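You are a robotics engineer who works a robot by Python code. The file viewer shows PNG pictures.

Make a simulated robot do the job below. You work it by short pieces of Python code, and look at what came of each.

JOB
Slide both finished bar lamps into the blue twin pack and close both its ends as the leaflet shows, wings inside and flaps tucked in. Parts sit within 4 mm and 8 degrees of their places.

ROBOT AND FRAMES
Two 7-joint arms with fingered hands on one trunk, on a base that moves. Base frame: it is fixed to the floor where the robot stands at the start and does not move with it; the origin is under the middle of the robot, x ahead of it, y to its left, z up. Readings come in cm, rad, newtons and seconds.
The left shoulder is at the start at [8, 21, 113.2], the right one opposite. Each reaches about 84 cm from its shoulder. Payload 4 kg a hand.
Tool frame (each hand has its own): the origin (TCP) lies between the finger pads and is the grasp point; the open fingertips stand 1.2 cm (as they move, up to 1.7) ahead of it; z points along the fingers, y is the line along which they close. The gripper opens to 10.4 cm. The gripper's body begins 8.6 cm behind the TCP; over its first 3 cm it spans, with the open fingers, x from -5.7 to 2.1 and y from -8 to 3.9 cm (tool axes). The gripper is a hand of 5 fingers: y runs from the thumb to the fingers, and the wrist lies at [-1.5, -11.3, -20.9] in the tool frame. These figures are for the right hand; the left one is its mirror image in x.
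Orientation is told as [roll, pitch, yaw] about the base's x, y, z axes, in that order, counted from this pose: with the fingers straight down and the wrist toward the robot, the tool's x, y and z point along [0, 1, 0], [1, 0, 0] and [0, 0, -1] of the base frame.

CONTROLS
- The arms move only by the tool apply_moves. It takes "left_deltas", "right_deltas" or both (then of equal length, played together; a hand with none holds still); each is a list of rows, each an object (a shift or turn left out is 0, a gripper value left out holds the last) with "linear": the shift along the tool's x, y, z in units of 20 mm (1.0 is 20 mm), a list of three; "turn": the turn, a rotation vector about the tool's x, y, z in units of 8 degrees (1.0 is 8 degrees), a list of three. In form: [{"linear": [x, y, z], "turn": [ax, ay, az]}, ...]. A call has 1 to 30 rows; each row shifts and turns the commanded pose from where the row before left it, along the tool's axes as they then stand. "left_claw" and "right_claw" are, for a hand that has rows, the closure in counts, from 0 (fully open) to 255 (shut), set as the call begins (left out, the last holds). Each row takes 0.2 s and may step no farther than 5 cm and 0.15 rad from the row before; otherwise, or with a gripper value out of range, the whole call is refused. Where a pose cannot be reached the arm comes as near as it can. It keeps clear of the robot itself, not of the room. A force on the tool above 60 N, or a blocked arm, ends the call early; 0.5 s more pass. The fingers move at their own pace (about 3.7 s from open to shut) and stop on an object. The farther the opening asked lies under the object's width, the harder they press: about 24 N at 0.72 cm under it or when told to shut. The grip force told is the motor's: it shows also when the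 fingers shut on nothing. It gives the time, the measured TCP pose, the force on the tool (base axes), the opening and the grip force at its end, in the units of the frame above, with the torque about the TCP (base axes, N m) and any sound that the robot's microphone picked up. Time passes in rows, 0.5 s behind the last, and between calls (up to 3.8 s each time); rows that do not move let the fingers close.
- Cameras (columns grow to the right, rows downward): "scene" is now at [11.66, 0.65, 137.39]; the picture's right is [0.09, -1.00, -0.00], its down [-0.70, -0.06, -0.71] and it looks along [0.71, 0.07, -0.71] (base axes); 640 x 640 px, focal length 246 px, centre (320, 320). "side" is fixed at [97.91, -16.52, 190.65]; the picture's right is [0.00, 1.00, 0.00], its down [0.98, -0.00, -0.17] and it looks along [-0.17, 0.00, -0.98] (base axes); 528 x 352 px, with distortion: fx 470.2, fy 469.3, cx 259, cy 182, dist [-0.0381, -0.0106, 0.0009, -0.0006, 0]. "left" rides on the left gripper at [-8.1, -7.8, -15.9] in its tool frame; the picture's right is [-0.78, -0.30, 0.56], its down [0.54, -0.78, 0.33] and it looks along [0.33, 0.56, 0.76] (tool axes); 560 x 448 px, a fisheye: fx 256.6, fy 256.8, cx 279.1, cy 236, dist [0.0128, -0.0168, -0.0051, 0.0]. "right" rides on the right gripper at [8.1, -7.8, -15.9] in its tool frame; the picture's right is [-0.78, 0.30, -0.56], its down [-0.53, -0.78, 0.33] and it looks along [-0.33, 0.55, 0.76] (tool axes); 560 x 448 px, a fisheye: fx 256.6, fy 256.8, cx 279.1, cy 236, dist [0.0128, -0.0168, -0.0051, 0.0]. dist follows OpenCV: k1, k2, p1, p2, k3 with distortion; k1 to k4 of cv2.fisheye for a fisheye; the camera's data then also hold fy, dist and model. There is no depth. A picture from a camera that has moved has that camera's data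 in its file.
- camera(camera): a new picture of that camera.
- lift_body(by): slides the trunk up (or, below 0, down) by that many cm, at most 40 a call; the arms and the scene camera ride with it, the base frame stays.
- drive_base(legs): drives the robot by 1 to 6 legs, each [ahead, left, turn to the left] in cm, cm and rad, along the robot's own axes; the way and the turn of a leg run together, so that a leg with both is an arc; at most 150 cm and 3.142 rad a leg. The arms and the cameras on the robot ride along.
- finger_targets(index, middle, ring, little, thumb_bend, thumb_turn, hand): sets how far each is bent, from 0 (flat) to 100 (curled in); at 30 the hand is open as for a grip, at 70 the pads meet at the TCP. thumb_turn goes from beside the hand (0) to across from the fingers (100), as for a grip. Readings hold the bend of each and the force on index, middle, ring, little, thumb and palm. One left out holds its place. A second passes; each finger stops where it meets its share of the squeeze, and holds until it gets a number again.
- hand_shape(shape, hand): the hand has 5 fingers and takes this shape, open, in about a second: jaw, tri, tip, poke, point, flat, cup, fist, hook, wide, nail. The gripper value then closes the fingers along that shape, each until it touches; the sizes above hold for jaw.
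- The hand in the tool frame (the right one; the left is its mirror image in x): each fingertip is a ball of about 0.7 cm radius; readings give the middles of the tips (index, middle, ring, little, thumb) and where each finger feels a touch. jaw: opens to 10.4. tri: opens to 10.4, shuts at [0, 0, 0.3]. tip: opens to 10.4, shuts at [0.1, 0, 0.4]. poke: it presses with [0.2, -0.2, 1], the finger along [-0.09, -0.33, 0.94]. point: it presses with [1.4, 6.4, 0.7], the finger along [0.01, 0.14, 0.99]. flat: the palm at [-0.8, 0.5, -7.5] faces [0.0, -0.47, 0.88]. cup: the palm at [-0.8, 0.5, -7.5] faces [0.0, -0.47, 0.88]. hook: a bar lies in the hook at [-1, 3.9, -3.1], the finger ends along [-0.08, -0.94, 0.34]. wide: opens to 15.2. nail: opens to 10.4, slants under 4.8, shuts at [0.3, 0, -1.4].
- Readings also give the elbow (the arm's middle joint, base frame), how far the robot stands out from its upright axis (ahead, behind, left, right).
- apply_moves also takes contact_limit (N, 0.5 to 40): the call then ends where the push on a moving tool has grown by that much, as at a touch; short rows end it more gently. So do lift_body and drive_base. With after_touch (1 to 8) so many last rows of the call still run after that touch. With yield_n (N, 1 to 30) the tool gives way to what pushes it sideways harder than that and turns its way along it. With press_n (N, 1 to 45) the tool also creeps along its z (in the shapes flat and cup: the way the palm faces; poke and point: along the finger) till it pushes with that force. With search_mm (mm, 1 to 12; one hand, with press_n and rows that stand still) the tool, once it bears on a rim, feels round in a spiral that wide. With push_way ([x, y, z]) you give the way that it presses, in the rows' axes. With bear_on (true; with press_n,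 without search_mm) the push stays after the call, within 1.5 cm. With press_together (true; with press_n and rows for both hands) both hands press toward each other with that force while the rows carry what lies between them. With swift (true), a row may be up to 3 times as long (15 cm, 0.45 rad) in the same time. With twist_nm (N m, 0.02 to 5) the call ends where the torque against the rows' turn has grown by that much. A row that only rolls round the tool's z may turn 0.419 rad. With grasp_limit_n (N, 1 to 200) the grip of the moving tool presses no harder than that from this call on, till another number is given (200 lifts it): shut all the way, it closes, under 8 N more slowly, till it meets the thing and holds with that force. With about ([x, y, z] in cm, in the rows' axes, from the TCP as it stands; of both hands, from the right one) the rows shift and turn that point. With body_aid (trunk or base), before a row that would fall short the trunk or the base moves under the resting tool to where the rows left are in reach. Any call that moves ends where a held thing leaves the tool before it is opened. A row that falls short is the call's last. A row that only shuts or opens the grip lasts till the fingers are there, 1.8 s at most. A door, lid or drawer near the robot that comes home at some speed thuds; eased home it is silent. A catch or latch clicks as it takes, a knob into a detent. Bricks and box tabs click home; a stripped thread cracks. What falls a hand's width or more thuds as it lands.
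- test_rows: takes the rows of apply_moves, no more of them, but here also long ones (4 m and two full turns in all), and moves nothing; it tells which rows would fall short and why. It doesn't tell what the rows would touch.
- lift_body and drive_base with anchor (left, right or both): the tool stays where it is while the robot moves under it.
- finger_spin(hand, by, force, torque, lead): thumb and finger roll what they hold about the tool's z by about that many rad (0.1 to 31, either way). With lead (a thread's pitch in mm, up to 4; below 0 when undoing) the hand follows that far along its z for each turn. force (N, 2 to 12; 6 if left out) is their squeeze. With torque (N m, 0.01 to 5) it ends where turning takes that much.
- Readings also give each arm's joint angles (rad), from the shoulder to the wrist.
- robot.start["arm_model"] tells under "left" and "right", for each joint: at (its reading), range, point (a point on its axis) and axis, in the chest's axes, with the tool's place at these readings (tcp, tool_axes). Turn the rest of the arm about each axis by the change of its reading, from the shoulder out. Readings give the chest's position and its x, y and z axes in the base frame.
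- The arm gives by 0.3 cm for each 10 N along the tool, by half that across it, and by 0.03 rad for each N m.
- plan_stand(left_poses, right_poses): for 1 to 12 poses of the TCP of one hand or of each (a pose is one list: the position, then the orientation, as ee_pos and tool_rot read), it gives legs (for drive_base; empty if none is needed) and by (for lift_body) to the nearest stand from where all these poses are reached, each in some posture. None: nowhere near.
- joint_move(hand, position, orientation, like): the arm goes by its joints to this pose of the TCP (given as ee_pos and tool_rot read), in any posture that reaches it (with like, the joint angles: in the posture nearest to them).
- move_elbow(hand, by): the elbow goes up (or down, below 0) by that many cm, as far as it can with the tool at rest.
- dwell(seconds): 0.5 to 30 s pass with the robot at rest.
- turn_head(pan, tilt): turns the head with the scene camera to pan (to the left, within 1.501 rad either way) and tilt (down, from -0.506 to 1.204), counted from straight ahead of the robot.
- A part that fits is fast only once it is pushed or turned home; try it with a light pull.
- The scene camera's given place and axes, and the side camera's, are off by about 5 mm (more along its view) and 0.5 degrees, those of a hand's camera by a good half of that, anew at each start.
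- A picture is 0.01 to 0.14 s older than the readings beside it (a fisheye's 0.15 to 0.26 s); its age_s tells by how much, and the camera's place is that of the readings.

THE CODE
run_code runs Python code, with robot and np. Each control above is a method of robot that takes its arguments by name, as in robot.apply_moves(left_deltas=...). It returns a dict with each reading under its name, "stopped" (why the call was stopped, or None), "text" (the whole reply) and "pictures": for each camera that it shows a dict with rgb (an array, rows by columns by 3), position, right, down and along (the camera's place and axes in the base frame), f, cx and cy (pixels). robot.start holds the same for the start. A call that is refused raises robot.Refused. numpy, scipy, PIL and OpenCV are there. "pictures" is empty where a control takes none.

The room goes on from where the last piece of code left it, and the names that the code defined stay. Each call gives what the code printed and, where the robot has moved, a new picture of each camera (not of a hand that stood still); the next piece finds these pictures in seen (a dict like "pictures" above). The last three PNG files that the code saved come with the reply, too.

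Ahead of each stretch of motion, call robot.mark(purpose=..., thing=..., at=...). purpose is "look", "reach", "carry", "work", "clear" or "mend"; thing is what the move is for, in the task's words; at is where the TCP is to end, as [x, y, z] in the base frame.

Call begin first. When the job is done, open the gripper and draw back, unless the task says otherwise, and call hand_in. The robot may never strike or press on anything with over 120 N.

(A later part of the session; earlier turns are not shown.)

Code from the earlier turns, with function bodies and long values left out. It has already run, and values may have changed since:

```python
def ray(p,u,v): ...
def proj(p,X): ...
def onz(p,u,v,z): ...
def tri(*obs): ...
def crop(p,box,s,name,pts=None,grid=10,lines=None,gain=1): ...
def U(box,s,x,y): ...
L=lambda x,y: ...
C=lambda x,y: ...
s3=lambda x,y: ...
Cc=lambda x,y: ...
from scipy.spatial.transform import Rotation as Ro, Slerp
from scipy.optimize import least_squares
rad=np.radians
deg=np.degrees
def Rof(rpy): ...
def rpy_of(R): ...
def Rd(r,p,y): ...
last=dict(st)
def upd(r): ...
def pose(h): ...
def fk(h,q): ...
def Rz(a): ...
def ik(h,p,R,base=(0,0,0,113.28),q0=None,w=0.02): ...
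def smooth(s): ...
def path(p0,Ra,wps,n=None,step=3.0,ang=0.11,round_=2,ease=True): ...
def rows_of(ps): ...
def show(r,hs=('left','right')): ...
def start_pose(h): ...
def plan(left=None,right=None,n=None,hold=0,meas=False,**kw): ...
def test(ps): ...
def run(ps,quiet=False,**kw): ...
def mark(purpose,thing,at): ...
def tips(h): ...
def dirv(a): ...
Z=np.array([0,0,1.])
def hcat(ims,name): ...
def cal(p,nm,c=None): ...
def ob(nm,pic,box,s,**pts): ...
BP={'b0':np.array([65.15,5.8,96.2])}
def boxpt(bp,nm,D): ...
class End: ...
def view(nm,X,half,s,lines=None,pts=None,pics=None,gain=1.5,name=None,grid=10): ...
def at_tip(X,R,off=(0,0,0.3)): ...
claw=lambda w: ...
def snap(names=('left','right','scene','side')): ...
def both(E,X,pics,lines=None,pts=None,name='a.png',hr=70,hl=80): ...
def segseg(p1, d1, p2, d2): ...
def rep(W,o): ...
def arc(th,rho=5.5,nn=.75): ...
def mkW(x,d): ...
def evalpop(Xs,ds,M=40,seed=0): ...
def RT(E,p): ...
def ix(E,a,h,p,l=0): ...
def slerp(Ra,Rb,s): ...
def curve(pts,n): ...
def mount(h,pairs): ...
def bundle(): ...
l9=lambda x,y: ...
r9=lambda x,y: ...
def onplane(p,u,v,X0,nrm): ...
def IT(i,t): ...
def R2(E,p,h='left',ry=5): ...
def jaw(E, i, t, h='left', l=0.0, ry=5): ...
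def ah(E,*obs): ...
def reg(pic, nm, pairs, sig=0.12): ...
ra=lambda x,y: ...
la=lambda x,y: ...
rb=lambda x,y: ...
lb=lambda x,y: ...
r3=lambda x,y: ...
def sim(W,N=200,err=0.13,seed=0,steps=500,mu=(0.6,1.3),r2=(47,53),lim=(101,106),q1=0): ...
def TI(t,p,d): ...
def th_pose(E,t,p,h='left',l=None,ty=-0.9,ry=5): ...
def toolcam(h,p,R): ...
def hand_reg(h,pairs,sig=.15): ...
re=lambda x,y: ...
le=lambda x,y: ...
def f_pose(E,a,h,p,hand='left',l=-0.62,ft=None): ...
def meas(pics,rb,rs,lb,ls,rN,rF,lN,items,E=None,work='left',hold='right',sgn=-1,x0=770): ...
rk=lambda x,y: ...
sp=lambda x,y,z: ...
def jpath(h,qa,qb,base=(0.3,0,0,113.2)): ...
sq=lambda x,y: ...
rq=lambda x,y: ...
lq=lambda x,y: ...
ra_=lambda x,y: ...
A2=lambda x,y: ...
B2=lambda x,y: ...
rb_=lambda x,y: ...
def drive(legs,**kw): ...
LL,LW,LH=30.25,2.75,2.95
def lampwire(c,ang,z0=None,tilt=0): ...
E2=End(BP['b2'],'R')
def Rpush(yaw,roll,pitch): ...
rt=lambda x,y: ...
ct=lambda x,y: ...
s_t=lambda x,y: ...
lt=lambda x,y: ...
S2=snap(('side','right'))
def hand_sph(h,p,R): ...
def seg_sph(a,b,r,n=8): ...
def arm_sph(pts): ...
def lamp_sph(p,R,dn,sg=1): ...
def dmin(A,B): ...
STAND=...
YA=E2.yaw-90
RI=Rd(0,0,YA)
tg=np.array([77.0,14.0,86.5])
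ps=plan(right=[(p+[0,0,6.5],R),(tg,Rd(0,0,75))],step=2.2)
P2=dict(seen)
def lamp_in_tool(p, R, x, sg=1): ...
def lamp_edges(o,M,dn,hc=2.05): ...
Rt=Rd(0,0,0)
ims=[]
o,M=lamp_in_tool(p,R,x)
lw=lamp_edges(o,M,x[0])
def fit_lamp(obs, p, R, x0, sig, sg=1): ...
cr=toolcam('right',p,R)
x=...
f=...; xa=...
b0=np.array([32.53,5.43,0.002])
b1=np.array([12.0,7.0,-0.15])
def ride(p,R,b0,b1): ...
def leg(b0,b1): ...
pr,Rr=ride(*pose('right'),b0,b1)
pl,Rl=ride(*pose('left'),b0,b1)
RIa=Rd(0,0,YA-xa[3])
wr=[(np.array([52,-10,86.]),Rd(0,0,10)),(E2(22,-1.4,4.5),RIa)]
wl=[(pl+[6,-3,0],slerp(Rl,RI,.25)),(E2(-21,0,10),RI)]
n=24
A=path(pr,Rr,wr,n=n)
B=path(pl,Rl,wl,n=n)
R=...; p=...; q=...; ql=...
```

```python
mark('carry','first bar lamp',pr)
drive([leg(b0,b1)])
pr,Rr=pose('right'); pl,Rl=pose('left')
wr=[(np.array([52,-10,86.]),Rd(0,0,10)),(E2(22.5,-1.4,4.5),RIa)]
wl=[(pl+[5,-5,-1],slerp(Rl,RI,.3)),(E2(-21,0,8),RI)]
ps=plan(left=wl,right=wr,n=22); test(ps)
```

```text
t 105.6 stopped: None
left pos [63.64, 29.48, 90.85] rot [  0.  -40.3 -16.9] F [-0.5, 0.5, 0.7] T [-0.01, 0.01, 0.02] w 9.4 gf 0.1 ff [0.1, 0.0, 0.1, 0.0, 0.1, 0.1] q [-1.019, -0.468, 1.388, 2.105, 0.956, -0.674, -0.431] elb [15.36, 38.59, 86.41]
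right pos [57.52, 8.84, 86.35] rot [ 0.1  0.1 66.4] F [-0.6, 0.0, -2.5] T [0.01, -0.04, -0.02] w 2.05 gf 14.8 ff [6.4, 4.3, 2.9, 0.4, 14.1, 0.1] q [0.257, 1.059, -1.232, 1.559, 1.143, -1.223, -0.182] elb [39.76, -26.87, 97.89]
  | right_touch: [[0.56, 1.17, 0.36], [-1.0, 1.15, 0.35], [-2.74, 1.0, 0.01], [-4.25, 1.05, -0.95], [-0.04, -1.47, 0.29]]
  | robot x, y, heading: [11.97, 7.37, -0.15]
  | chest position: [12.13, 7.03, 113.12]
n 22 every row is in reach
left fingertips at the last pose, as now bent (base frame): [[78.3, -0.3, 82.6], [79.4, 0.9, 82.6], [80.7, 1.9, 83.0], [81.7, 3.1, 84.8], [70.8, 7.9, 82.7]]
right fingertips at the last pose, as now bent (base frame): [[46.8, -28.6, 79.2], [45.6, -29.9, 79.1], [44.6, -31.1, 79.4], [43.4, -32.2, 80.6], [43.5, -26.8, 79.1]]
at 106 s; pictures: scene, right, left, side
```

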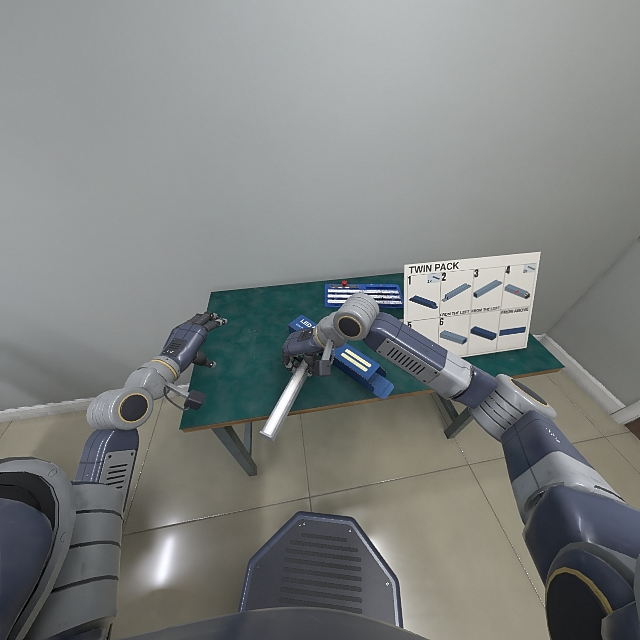

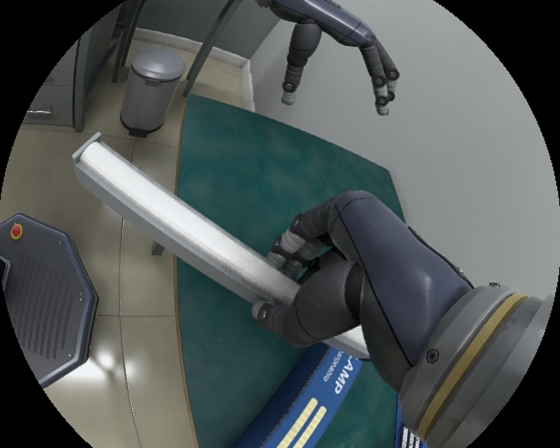

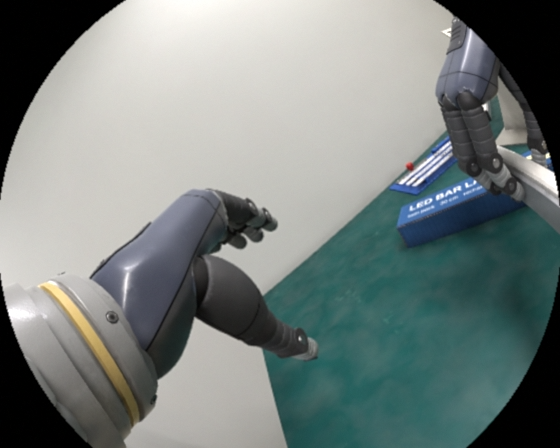

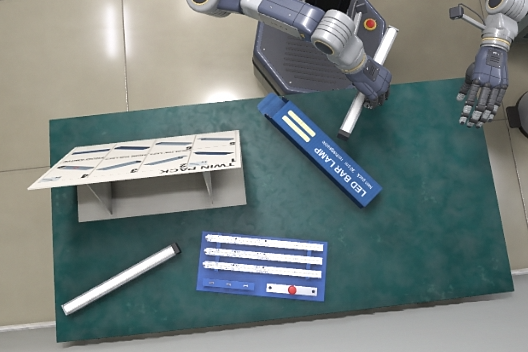

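```python
def pack_pts(E):
    return np.array([np.r_[x,0.1] for a,b in E.wire() for x in np.linspace(a,b,max(2,int(np.linalg.norm(b-a)*1.5)))])
PK=pack_pts(E2)
RIa=Rd(0,0,YA+3.5)
wr=[(np.array([51.5,-9,86.3]),Rd(0,0,8)),(E2(23.3,0.5,8.5),Rd(0,0,YA+6)),(E2(23,-1.2,3.3),RIa)]
wl=[(pl+[5,-5,-1],slerp(Rl,RI,.3)),(E2(-21,0.5,9),RI),(E2(-21,0,7),RI)]
ps=plan(left=wl,right=wr,n=23); r=test(ps)
c=np.array([[dmin(lamp_sph(p,R,17),PK),dmin(np.r_[hand_sph('right',p,R),lamp_sph(p,R,17)],hand_sph('left',*l)),dmin(np.r_[hand_sph('right',p,R),lamp_sph(p,R,17)],STAND)] for (p,R),l in zip(ps['right'],ps['left'])]); print(c.round(1).T)
if r['text'].startswith('every row') and c[:-3,0].min()>1.5 and c[:,1:].min()>5:
    mark('carry','first bar lamp',wr[-1][0])
    run(ps)
```

```text
n 23 every row is in reach
left fingertips at the last pose, as now bent (base frame): [[78.3, -0.4, 81.6], [79.4, 0.9, 81.6], [80.7, 1.9, 82.0], [81.7, 3.1, 83.8], [70.8, 7.9, 81.7]]
right fingertips at the last pose, as now bent (base frame): [[46.2, -28.9, 77.9], [45.1, -30.1, 77.9], [44.0, -31.3, 78.2], [42.8, -32.4, 79.4], [43.1, -26.9, 77.9]]
[[ 5.   4.9  4.9  5.   4.9  4.9  4.9  4.9  4.9  5.4  6.1  6.9  7.6  7.9  7.9  7.5  6.6  5.4  4.7  4.4  4.4  4.1  2.8  1.3]
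 [11.9 12.  12.3 12.5 12.9 13.3 13.6 13.7 13.6 13.5 13.5 13.7 14.1 14.9 15.8 16.9 18.1 19.3 20.6 21.9 23.  23.3 23.1 23. ]
 [22.4 20.8 19.1 17.2 15.3 13.6 12.  10.8 10.1 10.2 11.  12.3 14.  15.  15.7 16.2 16.6 17.  16.  14.4 12.5 11.3  9.9  8.7]]
left err [0.03 0.01 0.09] [ 0.04 -0.04  0.22]
right err [-0.24 -0.04 -0.08] [ 0.05 -0.12  0.1 ]
t 112.3 stopped: None
left pos [74.88, 3.89, 82.03] rot [  0.1   0.  -44.6] F [-0.7, -0.5, 0.1] T [0.03, 0.0, -0.01] w 9.4 gf 0.1 ff [0.0, 0.1, 0.0, 0.0, 0.1, 0.1] q [-0.525, 0.887, 0.723, 1.166, -0.112, -1.389, -0.766] elb [39.11, 11.64, 92.72]
right pos [44.46, -28.23, 78.16] rot [  0.1  -0.1 -41.2] F [-0.5, 0.8, -0.8] T [-0.04, 0.0, 0.02] w 1.96 gf 15.3 ff [7.1, 3.8, 2.6, 0.6, 14.0, 0.0] q [1.688, 0.813, -2.002, 2.194, 0.134, -1.466, 1.166] elb [9.27, -35.74, 93.24]
  | right_touch: [[0.63, 1.18, 0.44], [-1.02, 1.13, 0.5], [-2.67, 1.04, -0.03], [-4.16, 1.07, -0.86], [0.05, -1.51, 0.27]]
  | left joints allow a turn about the tool's z of: [1.047, -2.094]
  | right joints allow a turn about the tool's z of: [0.698, -1.047]
  | robot x, y, heading: [11.97, 7.37, -0.15]
  | chest position: [12.07, 6.94, 112.95]
at 112 s; pictures: scene, right, left, side
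```

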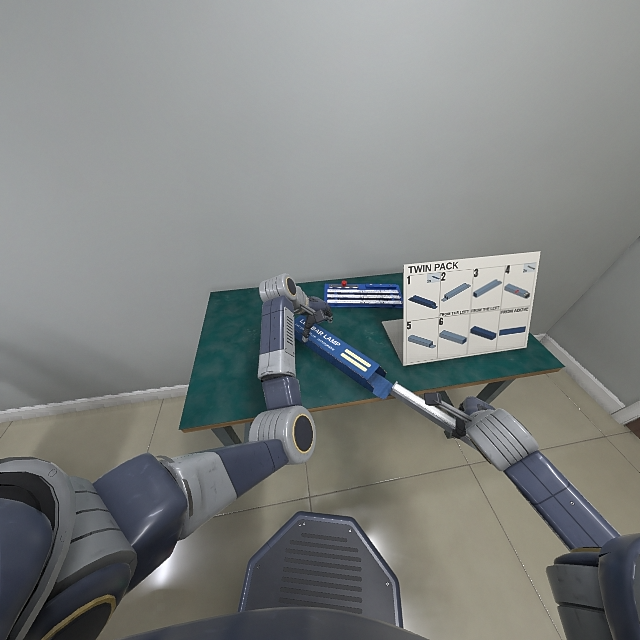

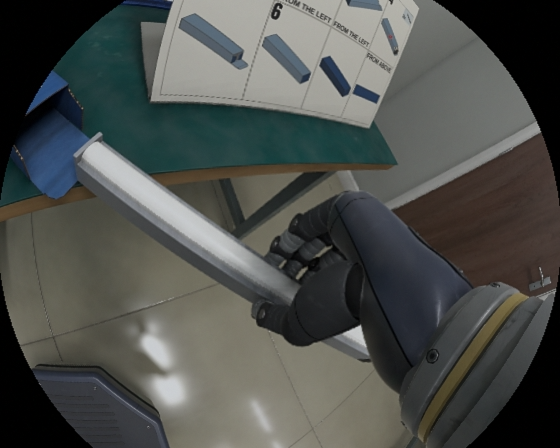

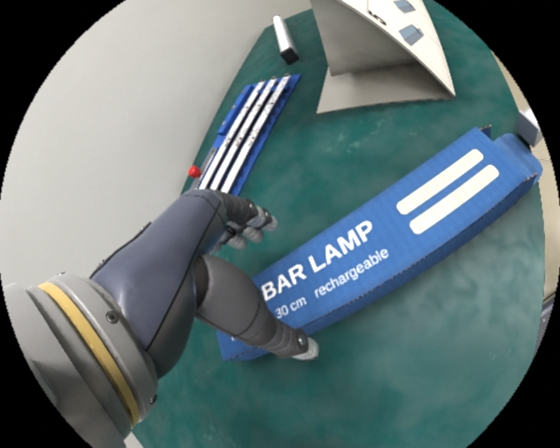

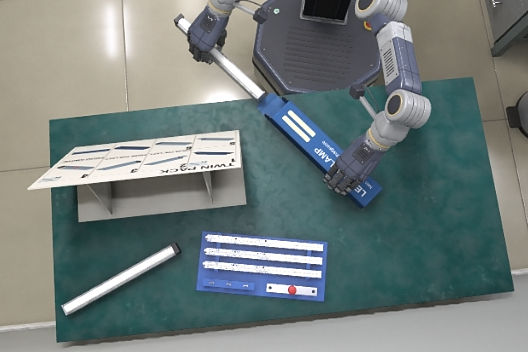

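```python
P3=dict(seen)
p,R=pose('right'); x=[16.86,0.15,-1.69,-3.3,2.5,0.5]; o,M=lamp_in_tool(p,R,x); lw=lamp_edges(o,M,x[0])+E2.wire()
hcat([view('right',E2(5,-1,2),60,7,lines=lw,pics=P3),view('side',E2(4,-1,2),35,12,lines=lw,pics=P3)],'a.png')
view('left',E2(-14,0,2),(190,140),4,lines=lw,pics=P3,name='b.png')
view('scene',E2(4,-1,2),(60,40),11,lines=lw,pics=P3,name='c.png')
```

```text
right box (19, 89, 139, 209) s 7
side box (230, 68, 300, 138) s 12
left box (188, 109, 568, 389) s 4
scene box (326, 342, 446, 422) s 11
at 112 s; pictures: a.png, b.png, c.png
```

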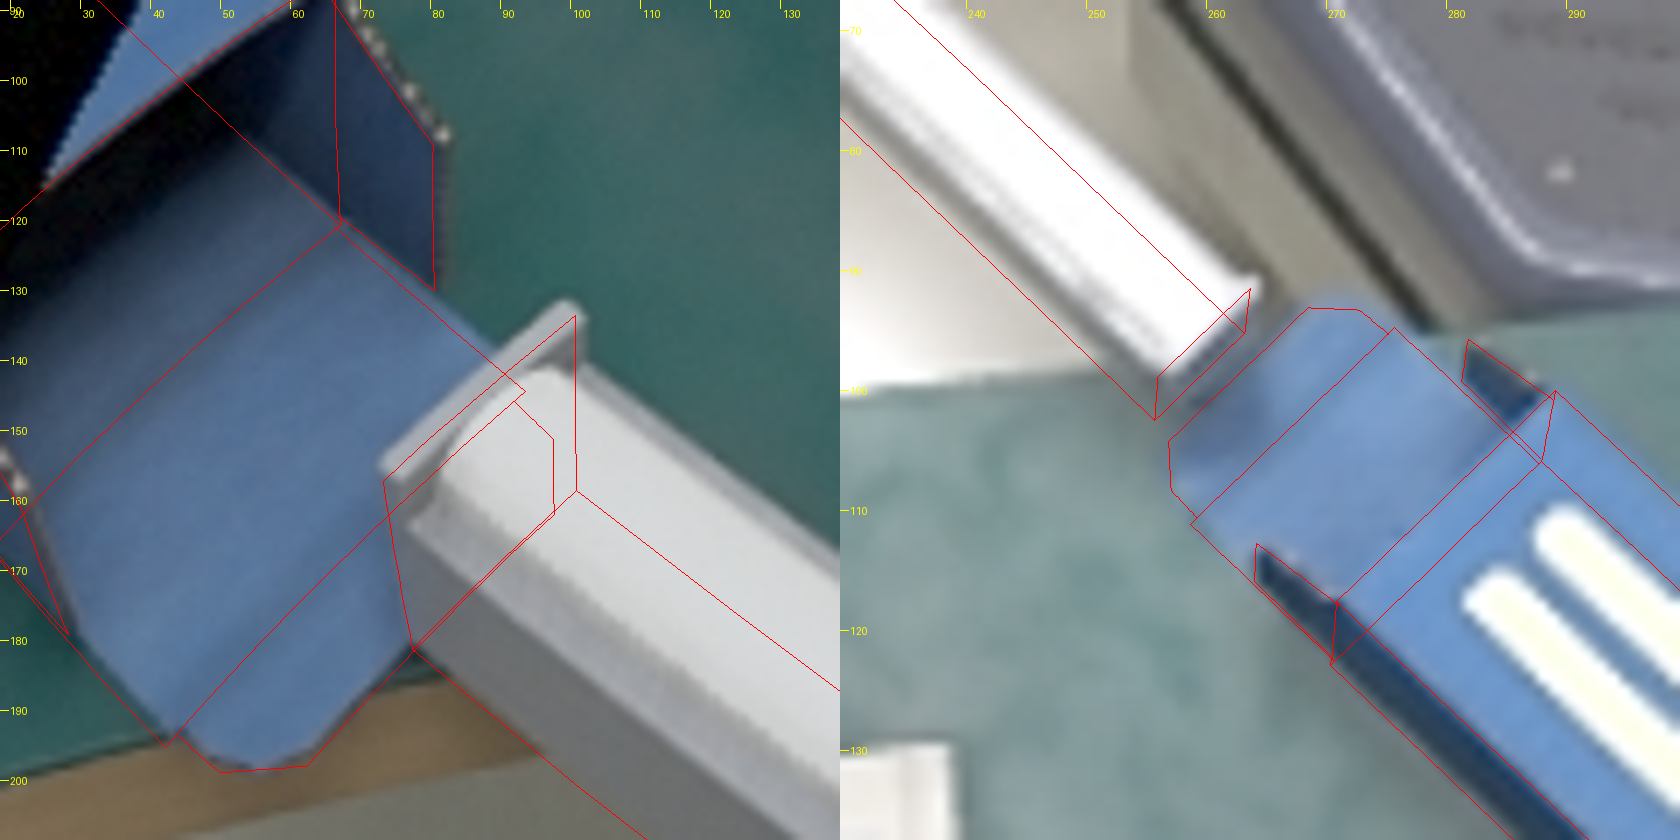

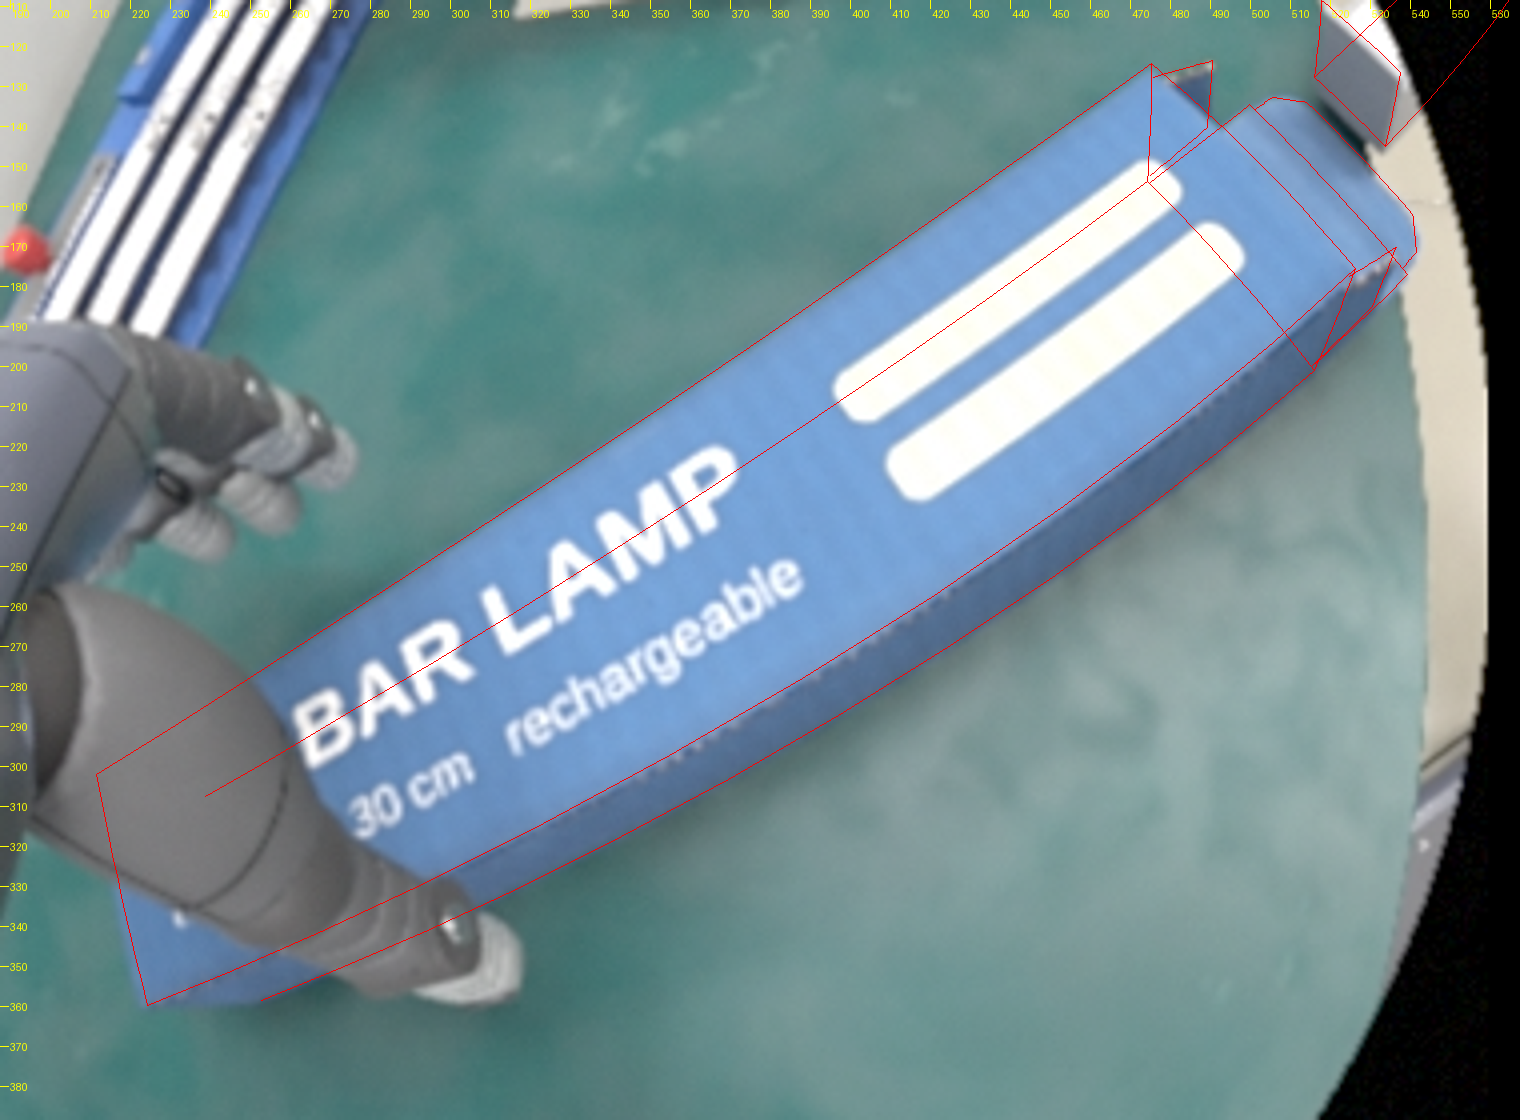

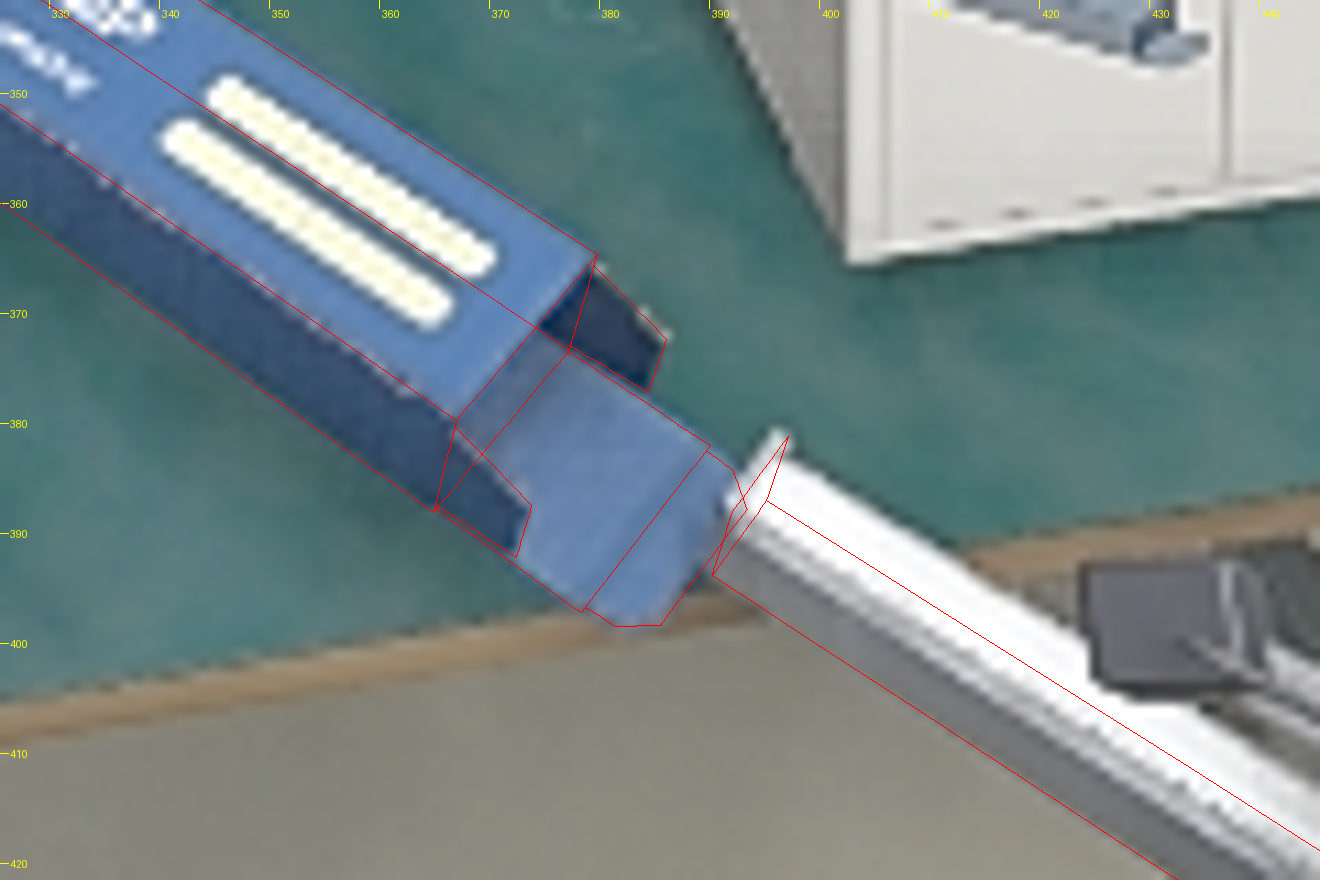

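```python
p,R=pose('right'); cr=toolcam('right',p,R); cl=cal(P3['left'],'left')
xa,f=fit_lamp([(cr,(0,1,1),(72.4,154.6)),(cr,(0,-1,1),(99.5,130.9)),(cr,(0,1,0),(77.6,181.4)),(cl,(0,1,0),(533.8,145.5)),(cl,(0,-1,0),(516.5,128))],p,R,[16.87,0.15,-1.7,-3,2,0],[.1,.05,.05,9,9,3]); print(xa.round(2),f.round(1))
def tool_for_lamp(xl,nose,yaw,tilt=0,sg=1):
    # tool pose that puts the nose's bottom centre at 'nose', lamp heading yaw, nose-down tilt
    o,M=lamp_in_tool(np.zeros(3),np.eye(3),xl,sg)
    Mw=Ro.from_euler('ZYX',rad([yaw,tilt,0])).as_matrix(); R=Mw@M.T
    return nose-R@(o+M[:,0]*xl[0]),R
o,M=lamp_in_tool(p,R,xa); print('nose',E2.inv(o+M[:,0]*xa[0]))
tp=tool_for_lamp(xa,E2(3.2,-1.1,0.65),E2.yaw,1.5); print(E2.inv(tp[0]),deg(rpy_of(tp[1])))
hl=E2(-21,0,2.6)
ps=plan(left=[(hl,RI)],n=3,hold=5); ps['right']=plan(right=[tp],n=8)['right']
r=test(ps)
mark('reach','blue twin pack',hl)
run(ps,left_claw=255)
print(last['left_fingertips'])
```

```text
[16.9   0.14 -1.68 -3.22  2.36  1.38] [ 0.3  1.3  0.9  2.3 -2.2 -2.5  0.1 -0.9 -0.7 -0.2  0.3 -0.3  0.5 -0.   0.   0.5]
nose [ 6.31 -0.81  0.88]
[20.11 -1.2   2.77] [  0.78  -1.42 -41.54]
n 8 every row is in reach
left fingertips at the last pose, as now bent (base frame): [[78.3, -0.4, 77.2], [79.4, 0.9, 77.2], [80.7, 1.9, 77.6], [81.7, 3.1, 79.4], [70.8, 7.9, 77.3]]
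right fingertips at the last pose, as now bent (base frame): [[48.4, -26.8, 77.3], [47.1, -28.0, 77.3], [46.0, -29.2, 77.7], [44.8, -30.2, 78.9], [45.2, -24.8, 77.3]]
left err [-0.06  0.03  0.05] [0.08 0.   0.11]
right err [-0.22 -0.    0.01] [-0.12  0.01  0.34]
t 114.3 stopped: None
left pos [74.79, 3.91, 77.59] rot [  0.1   0.1 -44.7] F [0.2, -0.3, 0.1] T [0.01, -0.04, -0.03] w 6.01 gf 10.4 ff [5.3, 2.3, 1.7, 0.0, 9.3, 0.1] q [-0.522, 0.819, 0.733, 1.11, -0.072, -1.283, -0.789] elb [38.41, 12.51, 91.28]
right pos [46.51, -26.14, 77.72] rot [  0.7  -1.5 -41.2] F [-0.1, -0.7, -1.8] T [-0.02, 0.02, 0.02] w 1.96 gf 14.9 ff [7.0, 4.0, 2.7, 0.0, 13.9, 0.0] q [1.58, 0.738, -1.984, 2.152, 0.047, -1.503, 1.21] elb [11.71, -35.1, 91.34]
  | left_touch: [[-0.64, 3.08, 0.38], [1.13, 2.99, 0.37], [2.68, 2.95, 0.03], -, [0.04, -3.39, 0.33]]
  | right_touch: [[0.66, 1.2, 0.41], [-1.11, 1.13, 0.41], [-2.68, 1.09, -0.02], -, [0.01, -1.56, 0.32]]
  | left joints allow a turn about the tool's z of: [1.047, -2.094]
  | right joints allow a turn about the tool's z of: [0.698, -1.047]
  | robot x, y, heading: [11.97, 7.37, -0.15]
  | chest position: [12.07, 6.94, 112.95]
[[-0.5, 3.66, 0.4], [1.09, 3.66, 0.4], [2.68, 3.52, -0.06], [4.28, 4.31, -1.2], [-0.07, -3.93, 0.32]]
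at 114 s; pictures: scene, right, left, side
```

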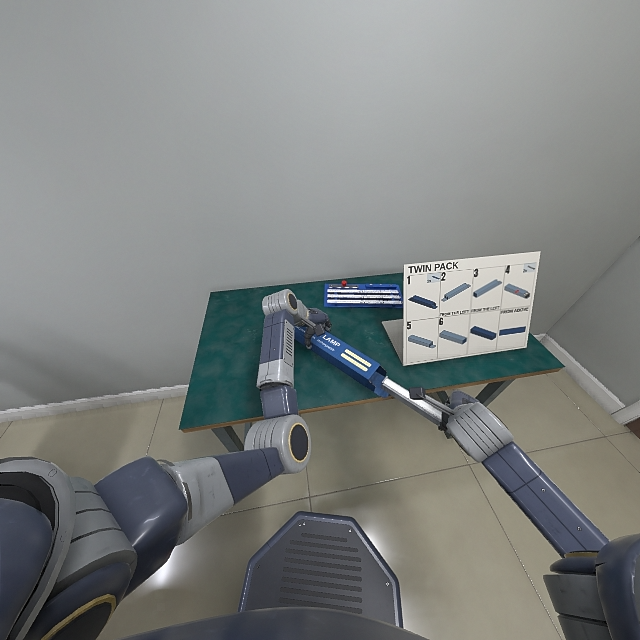

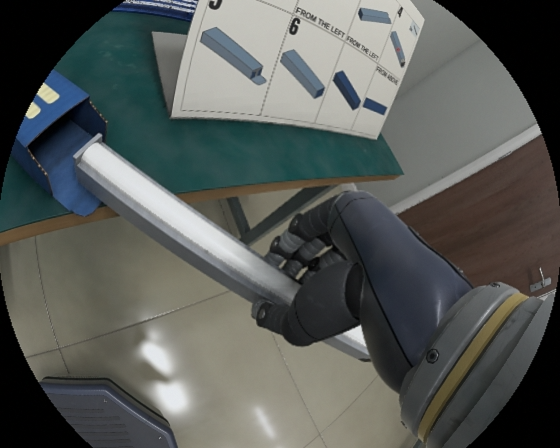

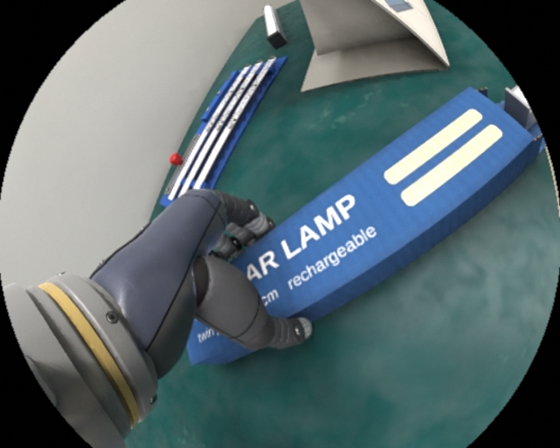

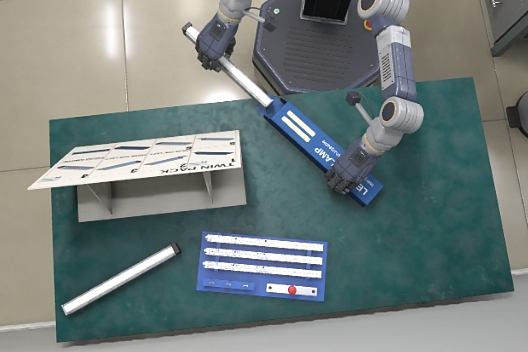

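```python
P4=dict(seen)
Et=End([71.13,0.07,46.6],'R')
p,R=pose('right'); o,M=lamp_in_tool(p,R,xa); lw=lamp_edges(o,M,xa[0])+Et.wire()
hcat([view('right',E2(3,-1,2),60,7,lines=lw,pics=P4),view('side',E2(-13,0,2),70,6,lines=lw,pics=P4)],'a.png')
view('left',E2(-14,0,2),(200,150),4,lines=lw,pics=P4,name='b.png')
```

```text
right box (25, 93, 145, 213) s 7
side box (246, 77, 386, 217) s 6
left box (163, 82, 563, 382) s 4
at 114 s; pictures: a.png, b.png
```

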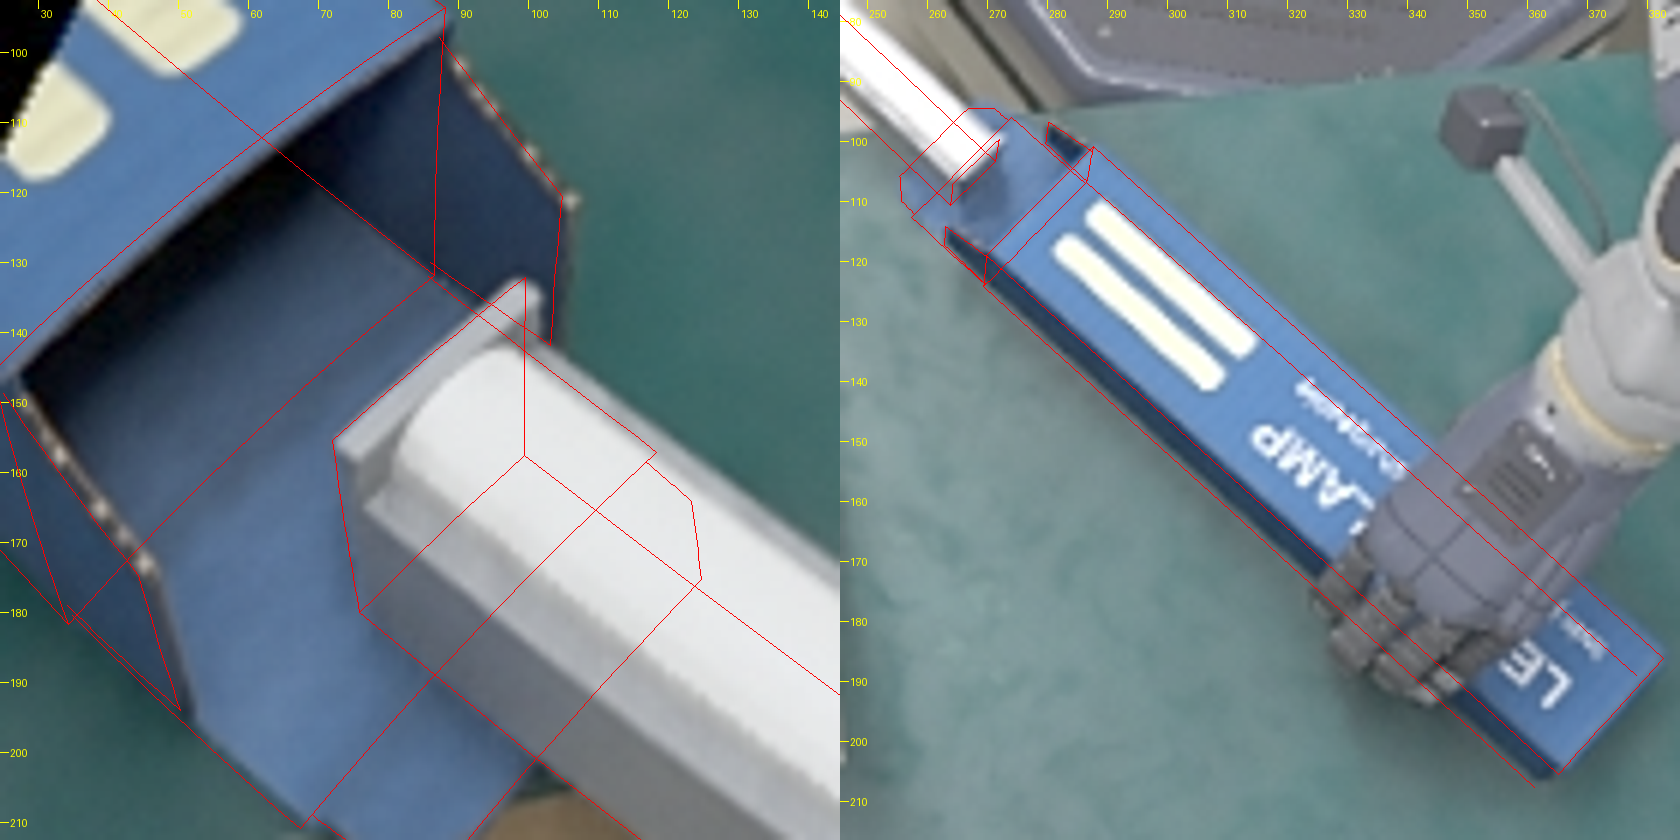

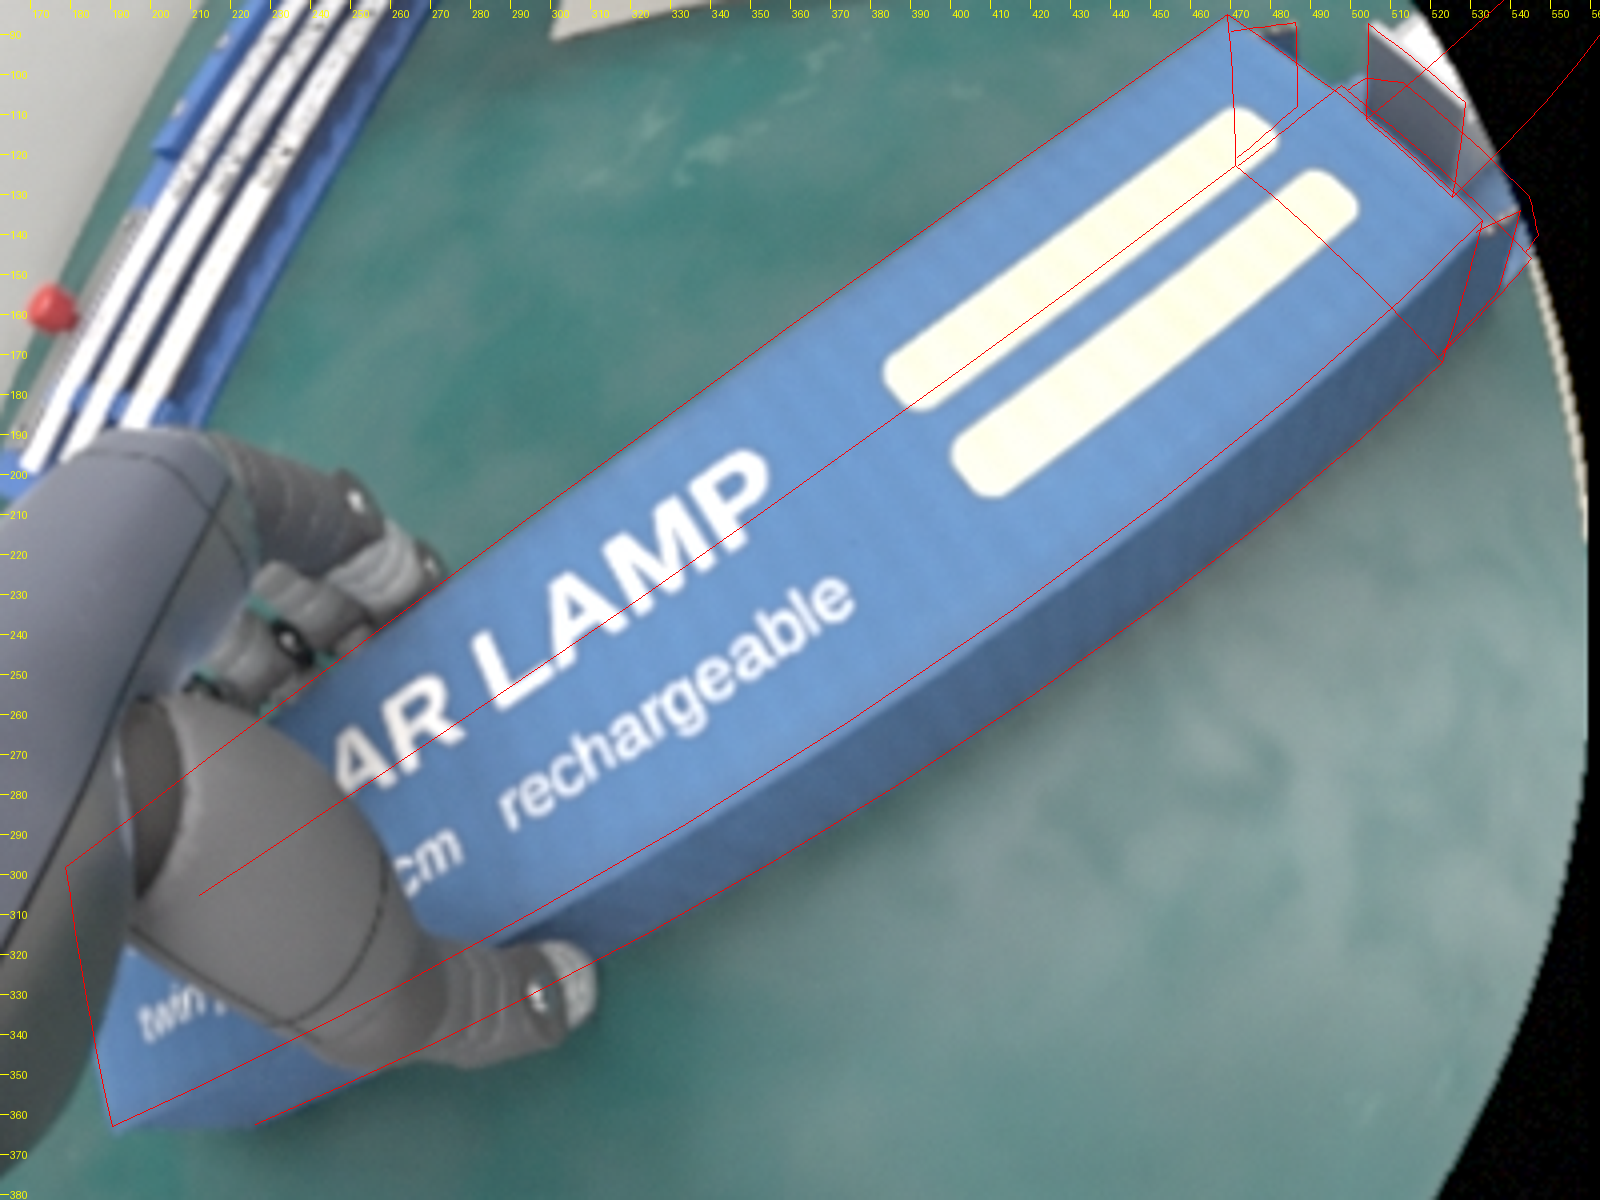

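```python
BP['b3']=np.array([71.13,0.07,46.7]); E2=End(BP['b3'],'R'); YA=E2.yaw-90
xa[4]=2.7
w=[tool_for_lamp(xa,E2(-0.5,-1.1,0.55),E2.yaw,1.2),tool_for_lamp(xa,E2(-6,-1.45,0.4),E2.yaw,0.5),tool_for_lamp(xa,E2(-11.7,-1.68,0.17),E2.yaw,0)]
print([E2.inv(k[0]).round(2) for k in w])
ps=plan(right=w,step=1.5); r=test(ps)
mark('work','first bar lamp',w[-1][0])
run(ps,contact_limit=6)
```

```text
[array([16.43, -1.2 ,  2.58]), array([10.96, -1.55,  2.22]), array([ 5.27, -1.78,  1.85])]
n 12 every row is in reach
right fingertips at the last pose, as now bent (base frame): [[59.7, -16.9, 76.5], [58.5, -18.2, 76.4], [57.4, -19.5, 76.7], [56.2, -20.6, 77.9], [56.5, -15.0, 76.4]]
right err [-0.04  0.08  0.06] [-0.25  0.03  0.2 ]
t 120.6 stopped: None
right pos [58.01, -16.31, 76.85] rot [  2.4  -1.7 -39.9] F [-1.2, -1.1, 2.6] T [-0.03, 0.08, 0.04] w 1.96 gf 15.4 ff [7.2, 4.3, 3.1, 0.3, 14.8, 0.1] q [0.761, 0.646, -1.471, 1.789, 0.002, -1.621, 1.328] elb [26.04, -30.14, 89.07]
  | left_touch: [[-0.62, 3.02, 0.42], [1.08, 3.01, 0.43], [2.62, 3.0, 0.02], -, [-0.04, -3.39, 0.27]]
  | right_touch: [[0.78, 1.16, 0.4], [-1.11, 1.12, 0.35], [-2.67, 1.11, 0.02], [-4.31, 0.99, -0.81], [-0.03, -1.61, 0.29]]
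  | right joints allow a turn about the tool's z of: [0.698, -4.189]
  | robot x, y, heading: [11.97, 7.37, -0.15]
  | chest position: [12.15, 6.99, 113.07]
at 121 s; pictures: scene, right, side
```

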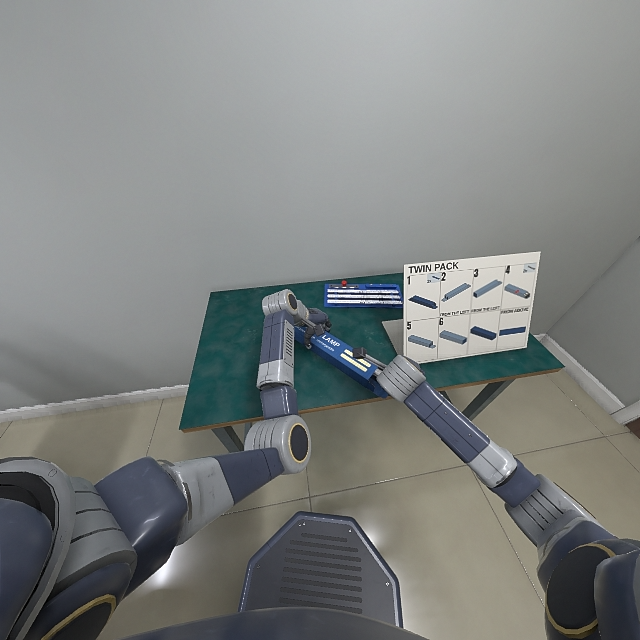

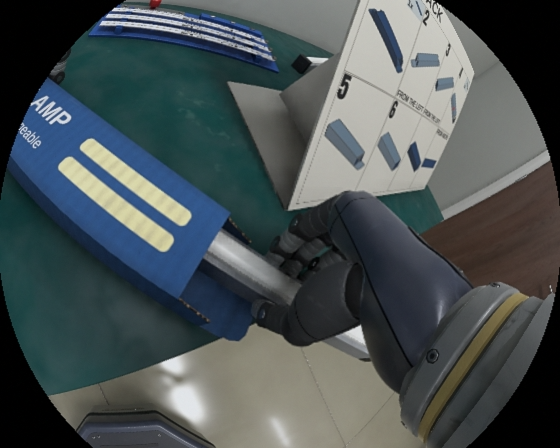

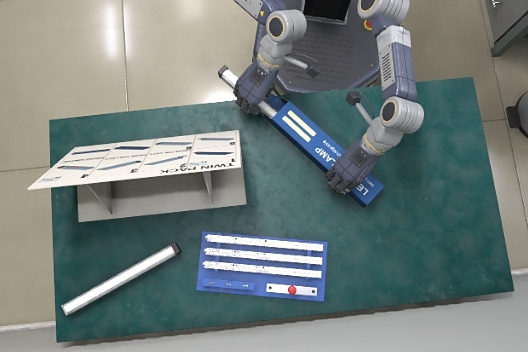

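```python
p,R=start_pose('right'); e=E2.inv(p)
def thumb_at(a,l,h,roll,ty,pitch=-10): return at_tip(E2(a,l,h),Rpush(YA,roll,pitch),(0,ty,0.28))
w=[(E2(9,e[1],3.0),R),(E2(17,e[1]-0.5,5.0),Rpush(YA,6,-5)),thumb_at(21.3,-1.0,3.0,10,-2.9),thumb_at(20.8,-1.5,1.7,12,-2.9)]
ps=plan(right=w,step=2.6); ps['right']=[ps['right'][0]]*3+ps['right']
print(np.array([E2.inv(k[0]) for k in ps['right']]).round(1).T)
print([round(dmin(hand_sph('right',*k),STAND),1) for k in ps['right']])
r=test(ps)
if r['text'].startswith('every row'):
    mark('reach','black cap of the first bar lamp',w[-1][0])
    run(ps,right_claw=claw(4.2))
    print(last['right_fingertips'])
```

```text
[[ 5.3  5.3  5.3  5.3  6.9  8.7 10.8 13.  15.3 17.5 19.4 20.6 21. ]
 [-1.8 -1.8 -1.8 -1.8 -1.8 -1.8 -1.9 -2.  -2.3 -2.6 -3.2 -3.8 -4.3]
 [ 1.8  1.8  1.8  1.8  2.3  2.9  3.4  4.   4.4  4.5  4.2  3.5  2.5]]
[np.float64(4.2), np.float64(4.2), np.float64(4.2), np.float64(4.2), np.float64(5.0), np.float64(5.8), np.float64(7.2), np.float64(8.9), np.float64(10.6), np.float64(12.0), np.float64(13.0), np.float64(13.3), np.float64(13.1)]
n 12 every row is in reach
right fingertips at the last pose, as now bent (base frame): [[50.8, -30.2, 77.4], [49.5, -31.4, 77.0], [48.3, -32.6, 77.1], [46.8, -33.6, 78.0], [47.7, -28.1, 76.7]]
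right err [ 0.08  0.02 -0.16] [ 0.08 -0.35  0.3 ]
t 125.3 stopped: None
right pos [49.22, -29.53, 77.24] rot [ 12.5 -10.  -45.1] F [0.3, 1.2, -0.8] T [-0.01, 0.02, -0.02] w 4.1 gf 0.1 ff [0.0, 0.1, 0.0, 0.0, 0.0, 0.0] q [1.756, 0.855, -2.129, 2.098, -0.061, -1.122, 1.445] elb [7.5, -36.44, 94.28]
  | left_touch: [[-0.65, 3.1, 0.41], [1.17, 3.03, 0.34], [2.66, 3.02, 0.0], -, [-0.04, -3.43, 0.29]]
  | right joints allow a turn about the tool's z of: [1.047, -2.793]
  | robot x, y, heading: [11.97, 7.37, -0.15]
  | chest position: [11.99, 6.9, 113.03]
[[0.65, 2.75, 0.44], [-1.1, 2.8, 0.51], [-2.77, 2.81, 0.06], [-4.3, 2.97, -1.19], [-0.01, -2.92, 0.27]]
at 125 s; pictures: scene, right, side
```

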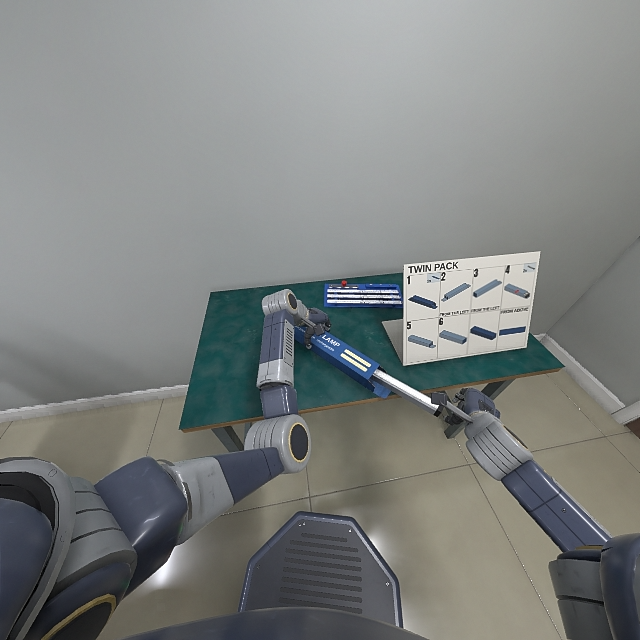

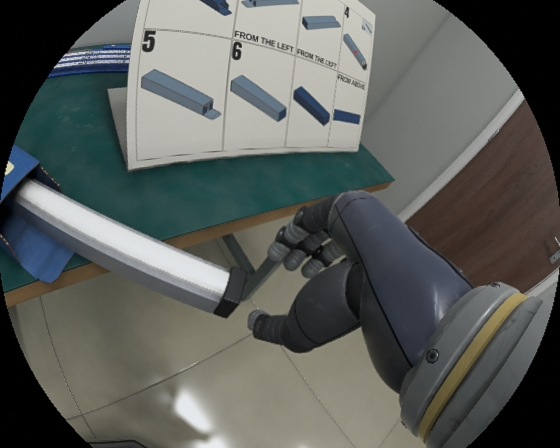

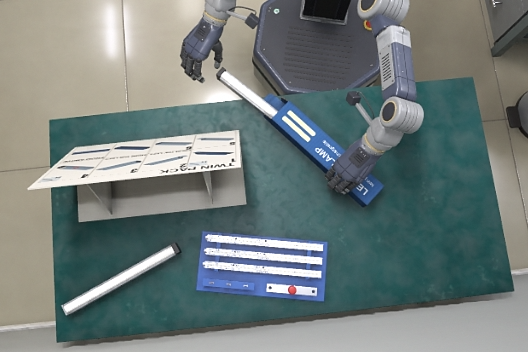

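```python
P5=dict(seen)
def lamp_E(E,at,lt,ln,h0=0.14):
    t=E(at,lt,h0); n=E(at-LL,ln,h0); u=(n-t)/np.linalg.norm(n-t); M=np.stack([u,np.cross(Z,u),Z],1)
    return lamp_edges(t,M,LL)
lw=lamp_E(E2,18.55,-1.9,-1.6)+E2.wire()
view('right',E2(9,-1.6,2),(140,100),6,lines=lw,pts=tips('right'),pics=P5,name='a.png')
view('side',E2(8,-1,2),50,10,lines=lw,pts=tips('right'),pics=P5,name='b.png')
print(E2.inv(tips('right')))
```

```text
right box (-30, 143, 250, 343) s 6
side box (202, 45, 302, 145) s 10
[[20.25 -7.14  2.49]
 [21.95 -7.21  2.06]
 [23.67 -7.15  2.14]
 [25.44 -7.09  3.04]
 [20.75 -1.53  1.53]]
at 125 s; pictures: a.png, b.png
```

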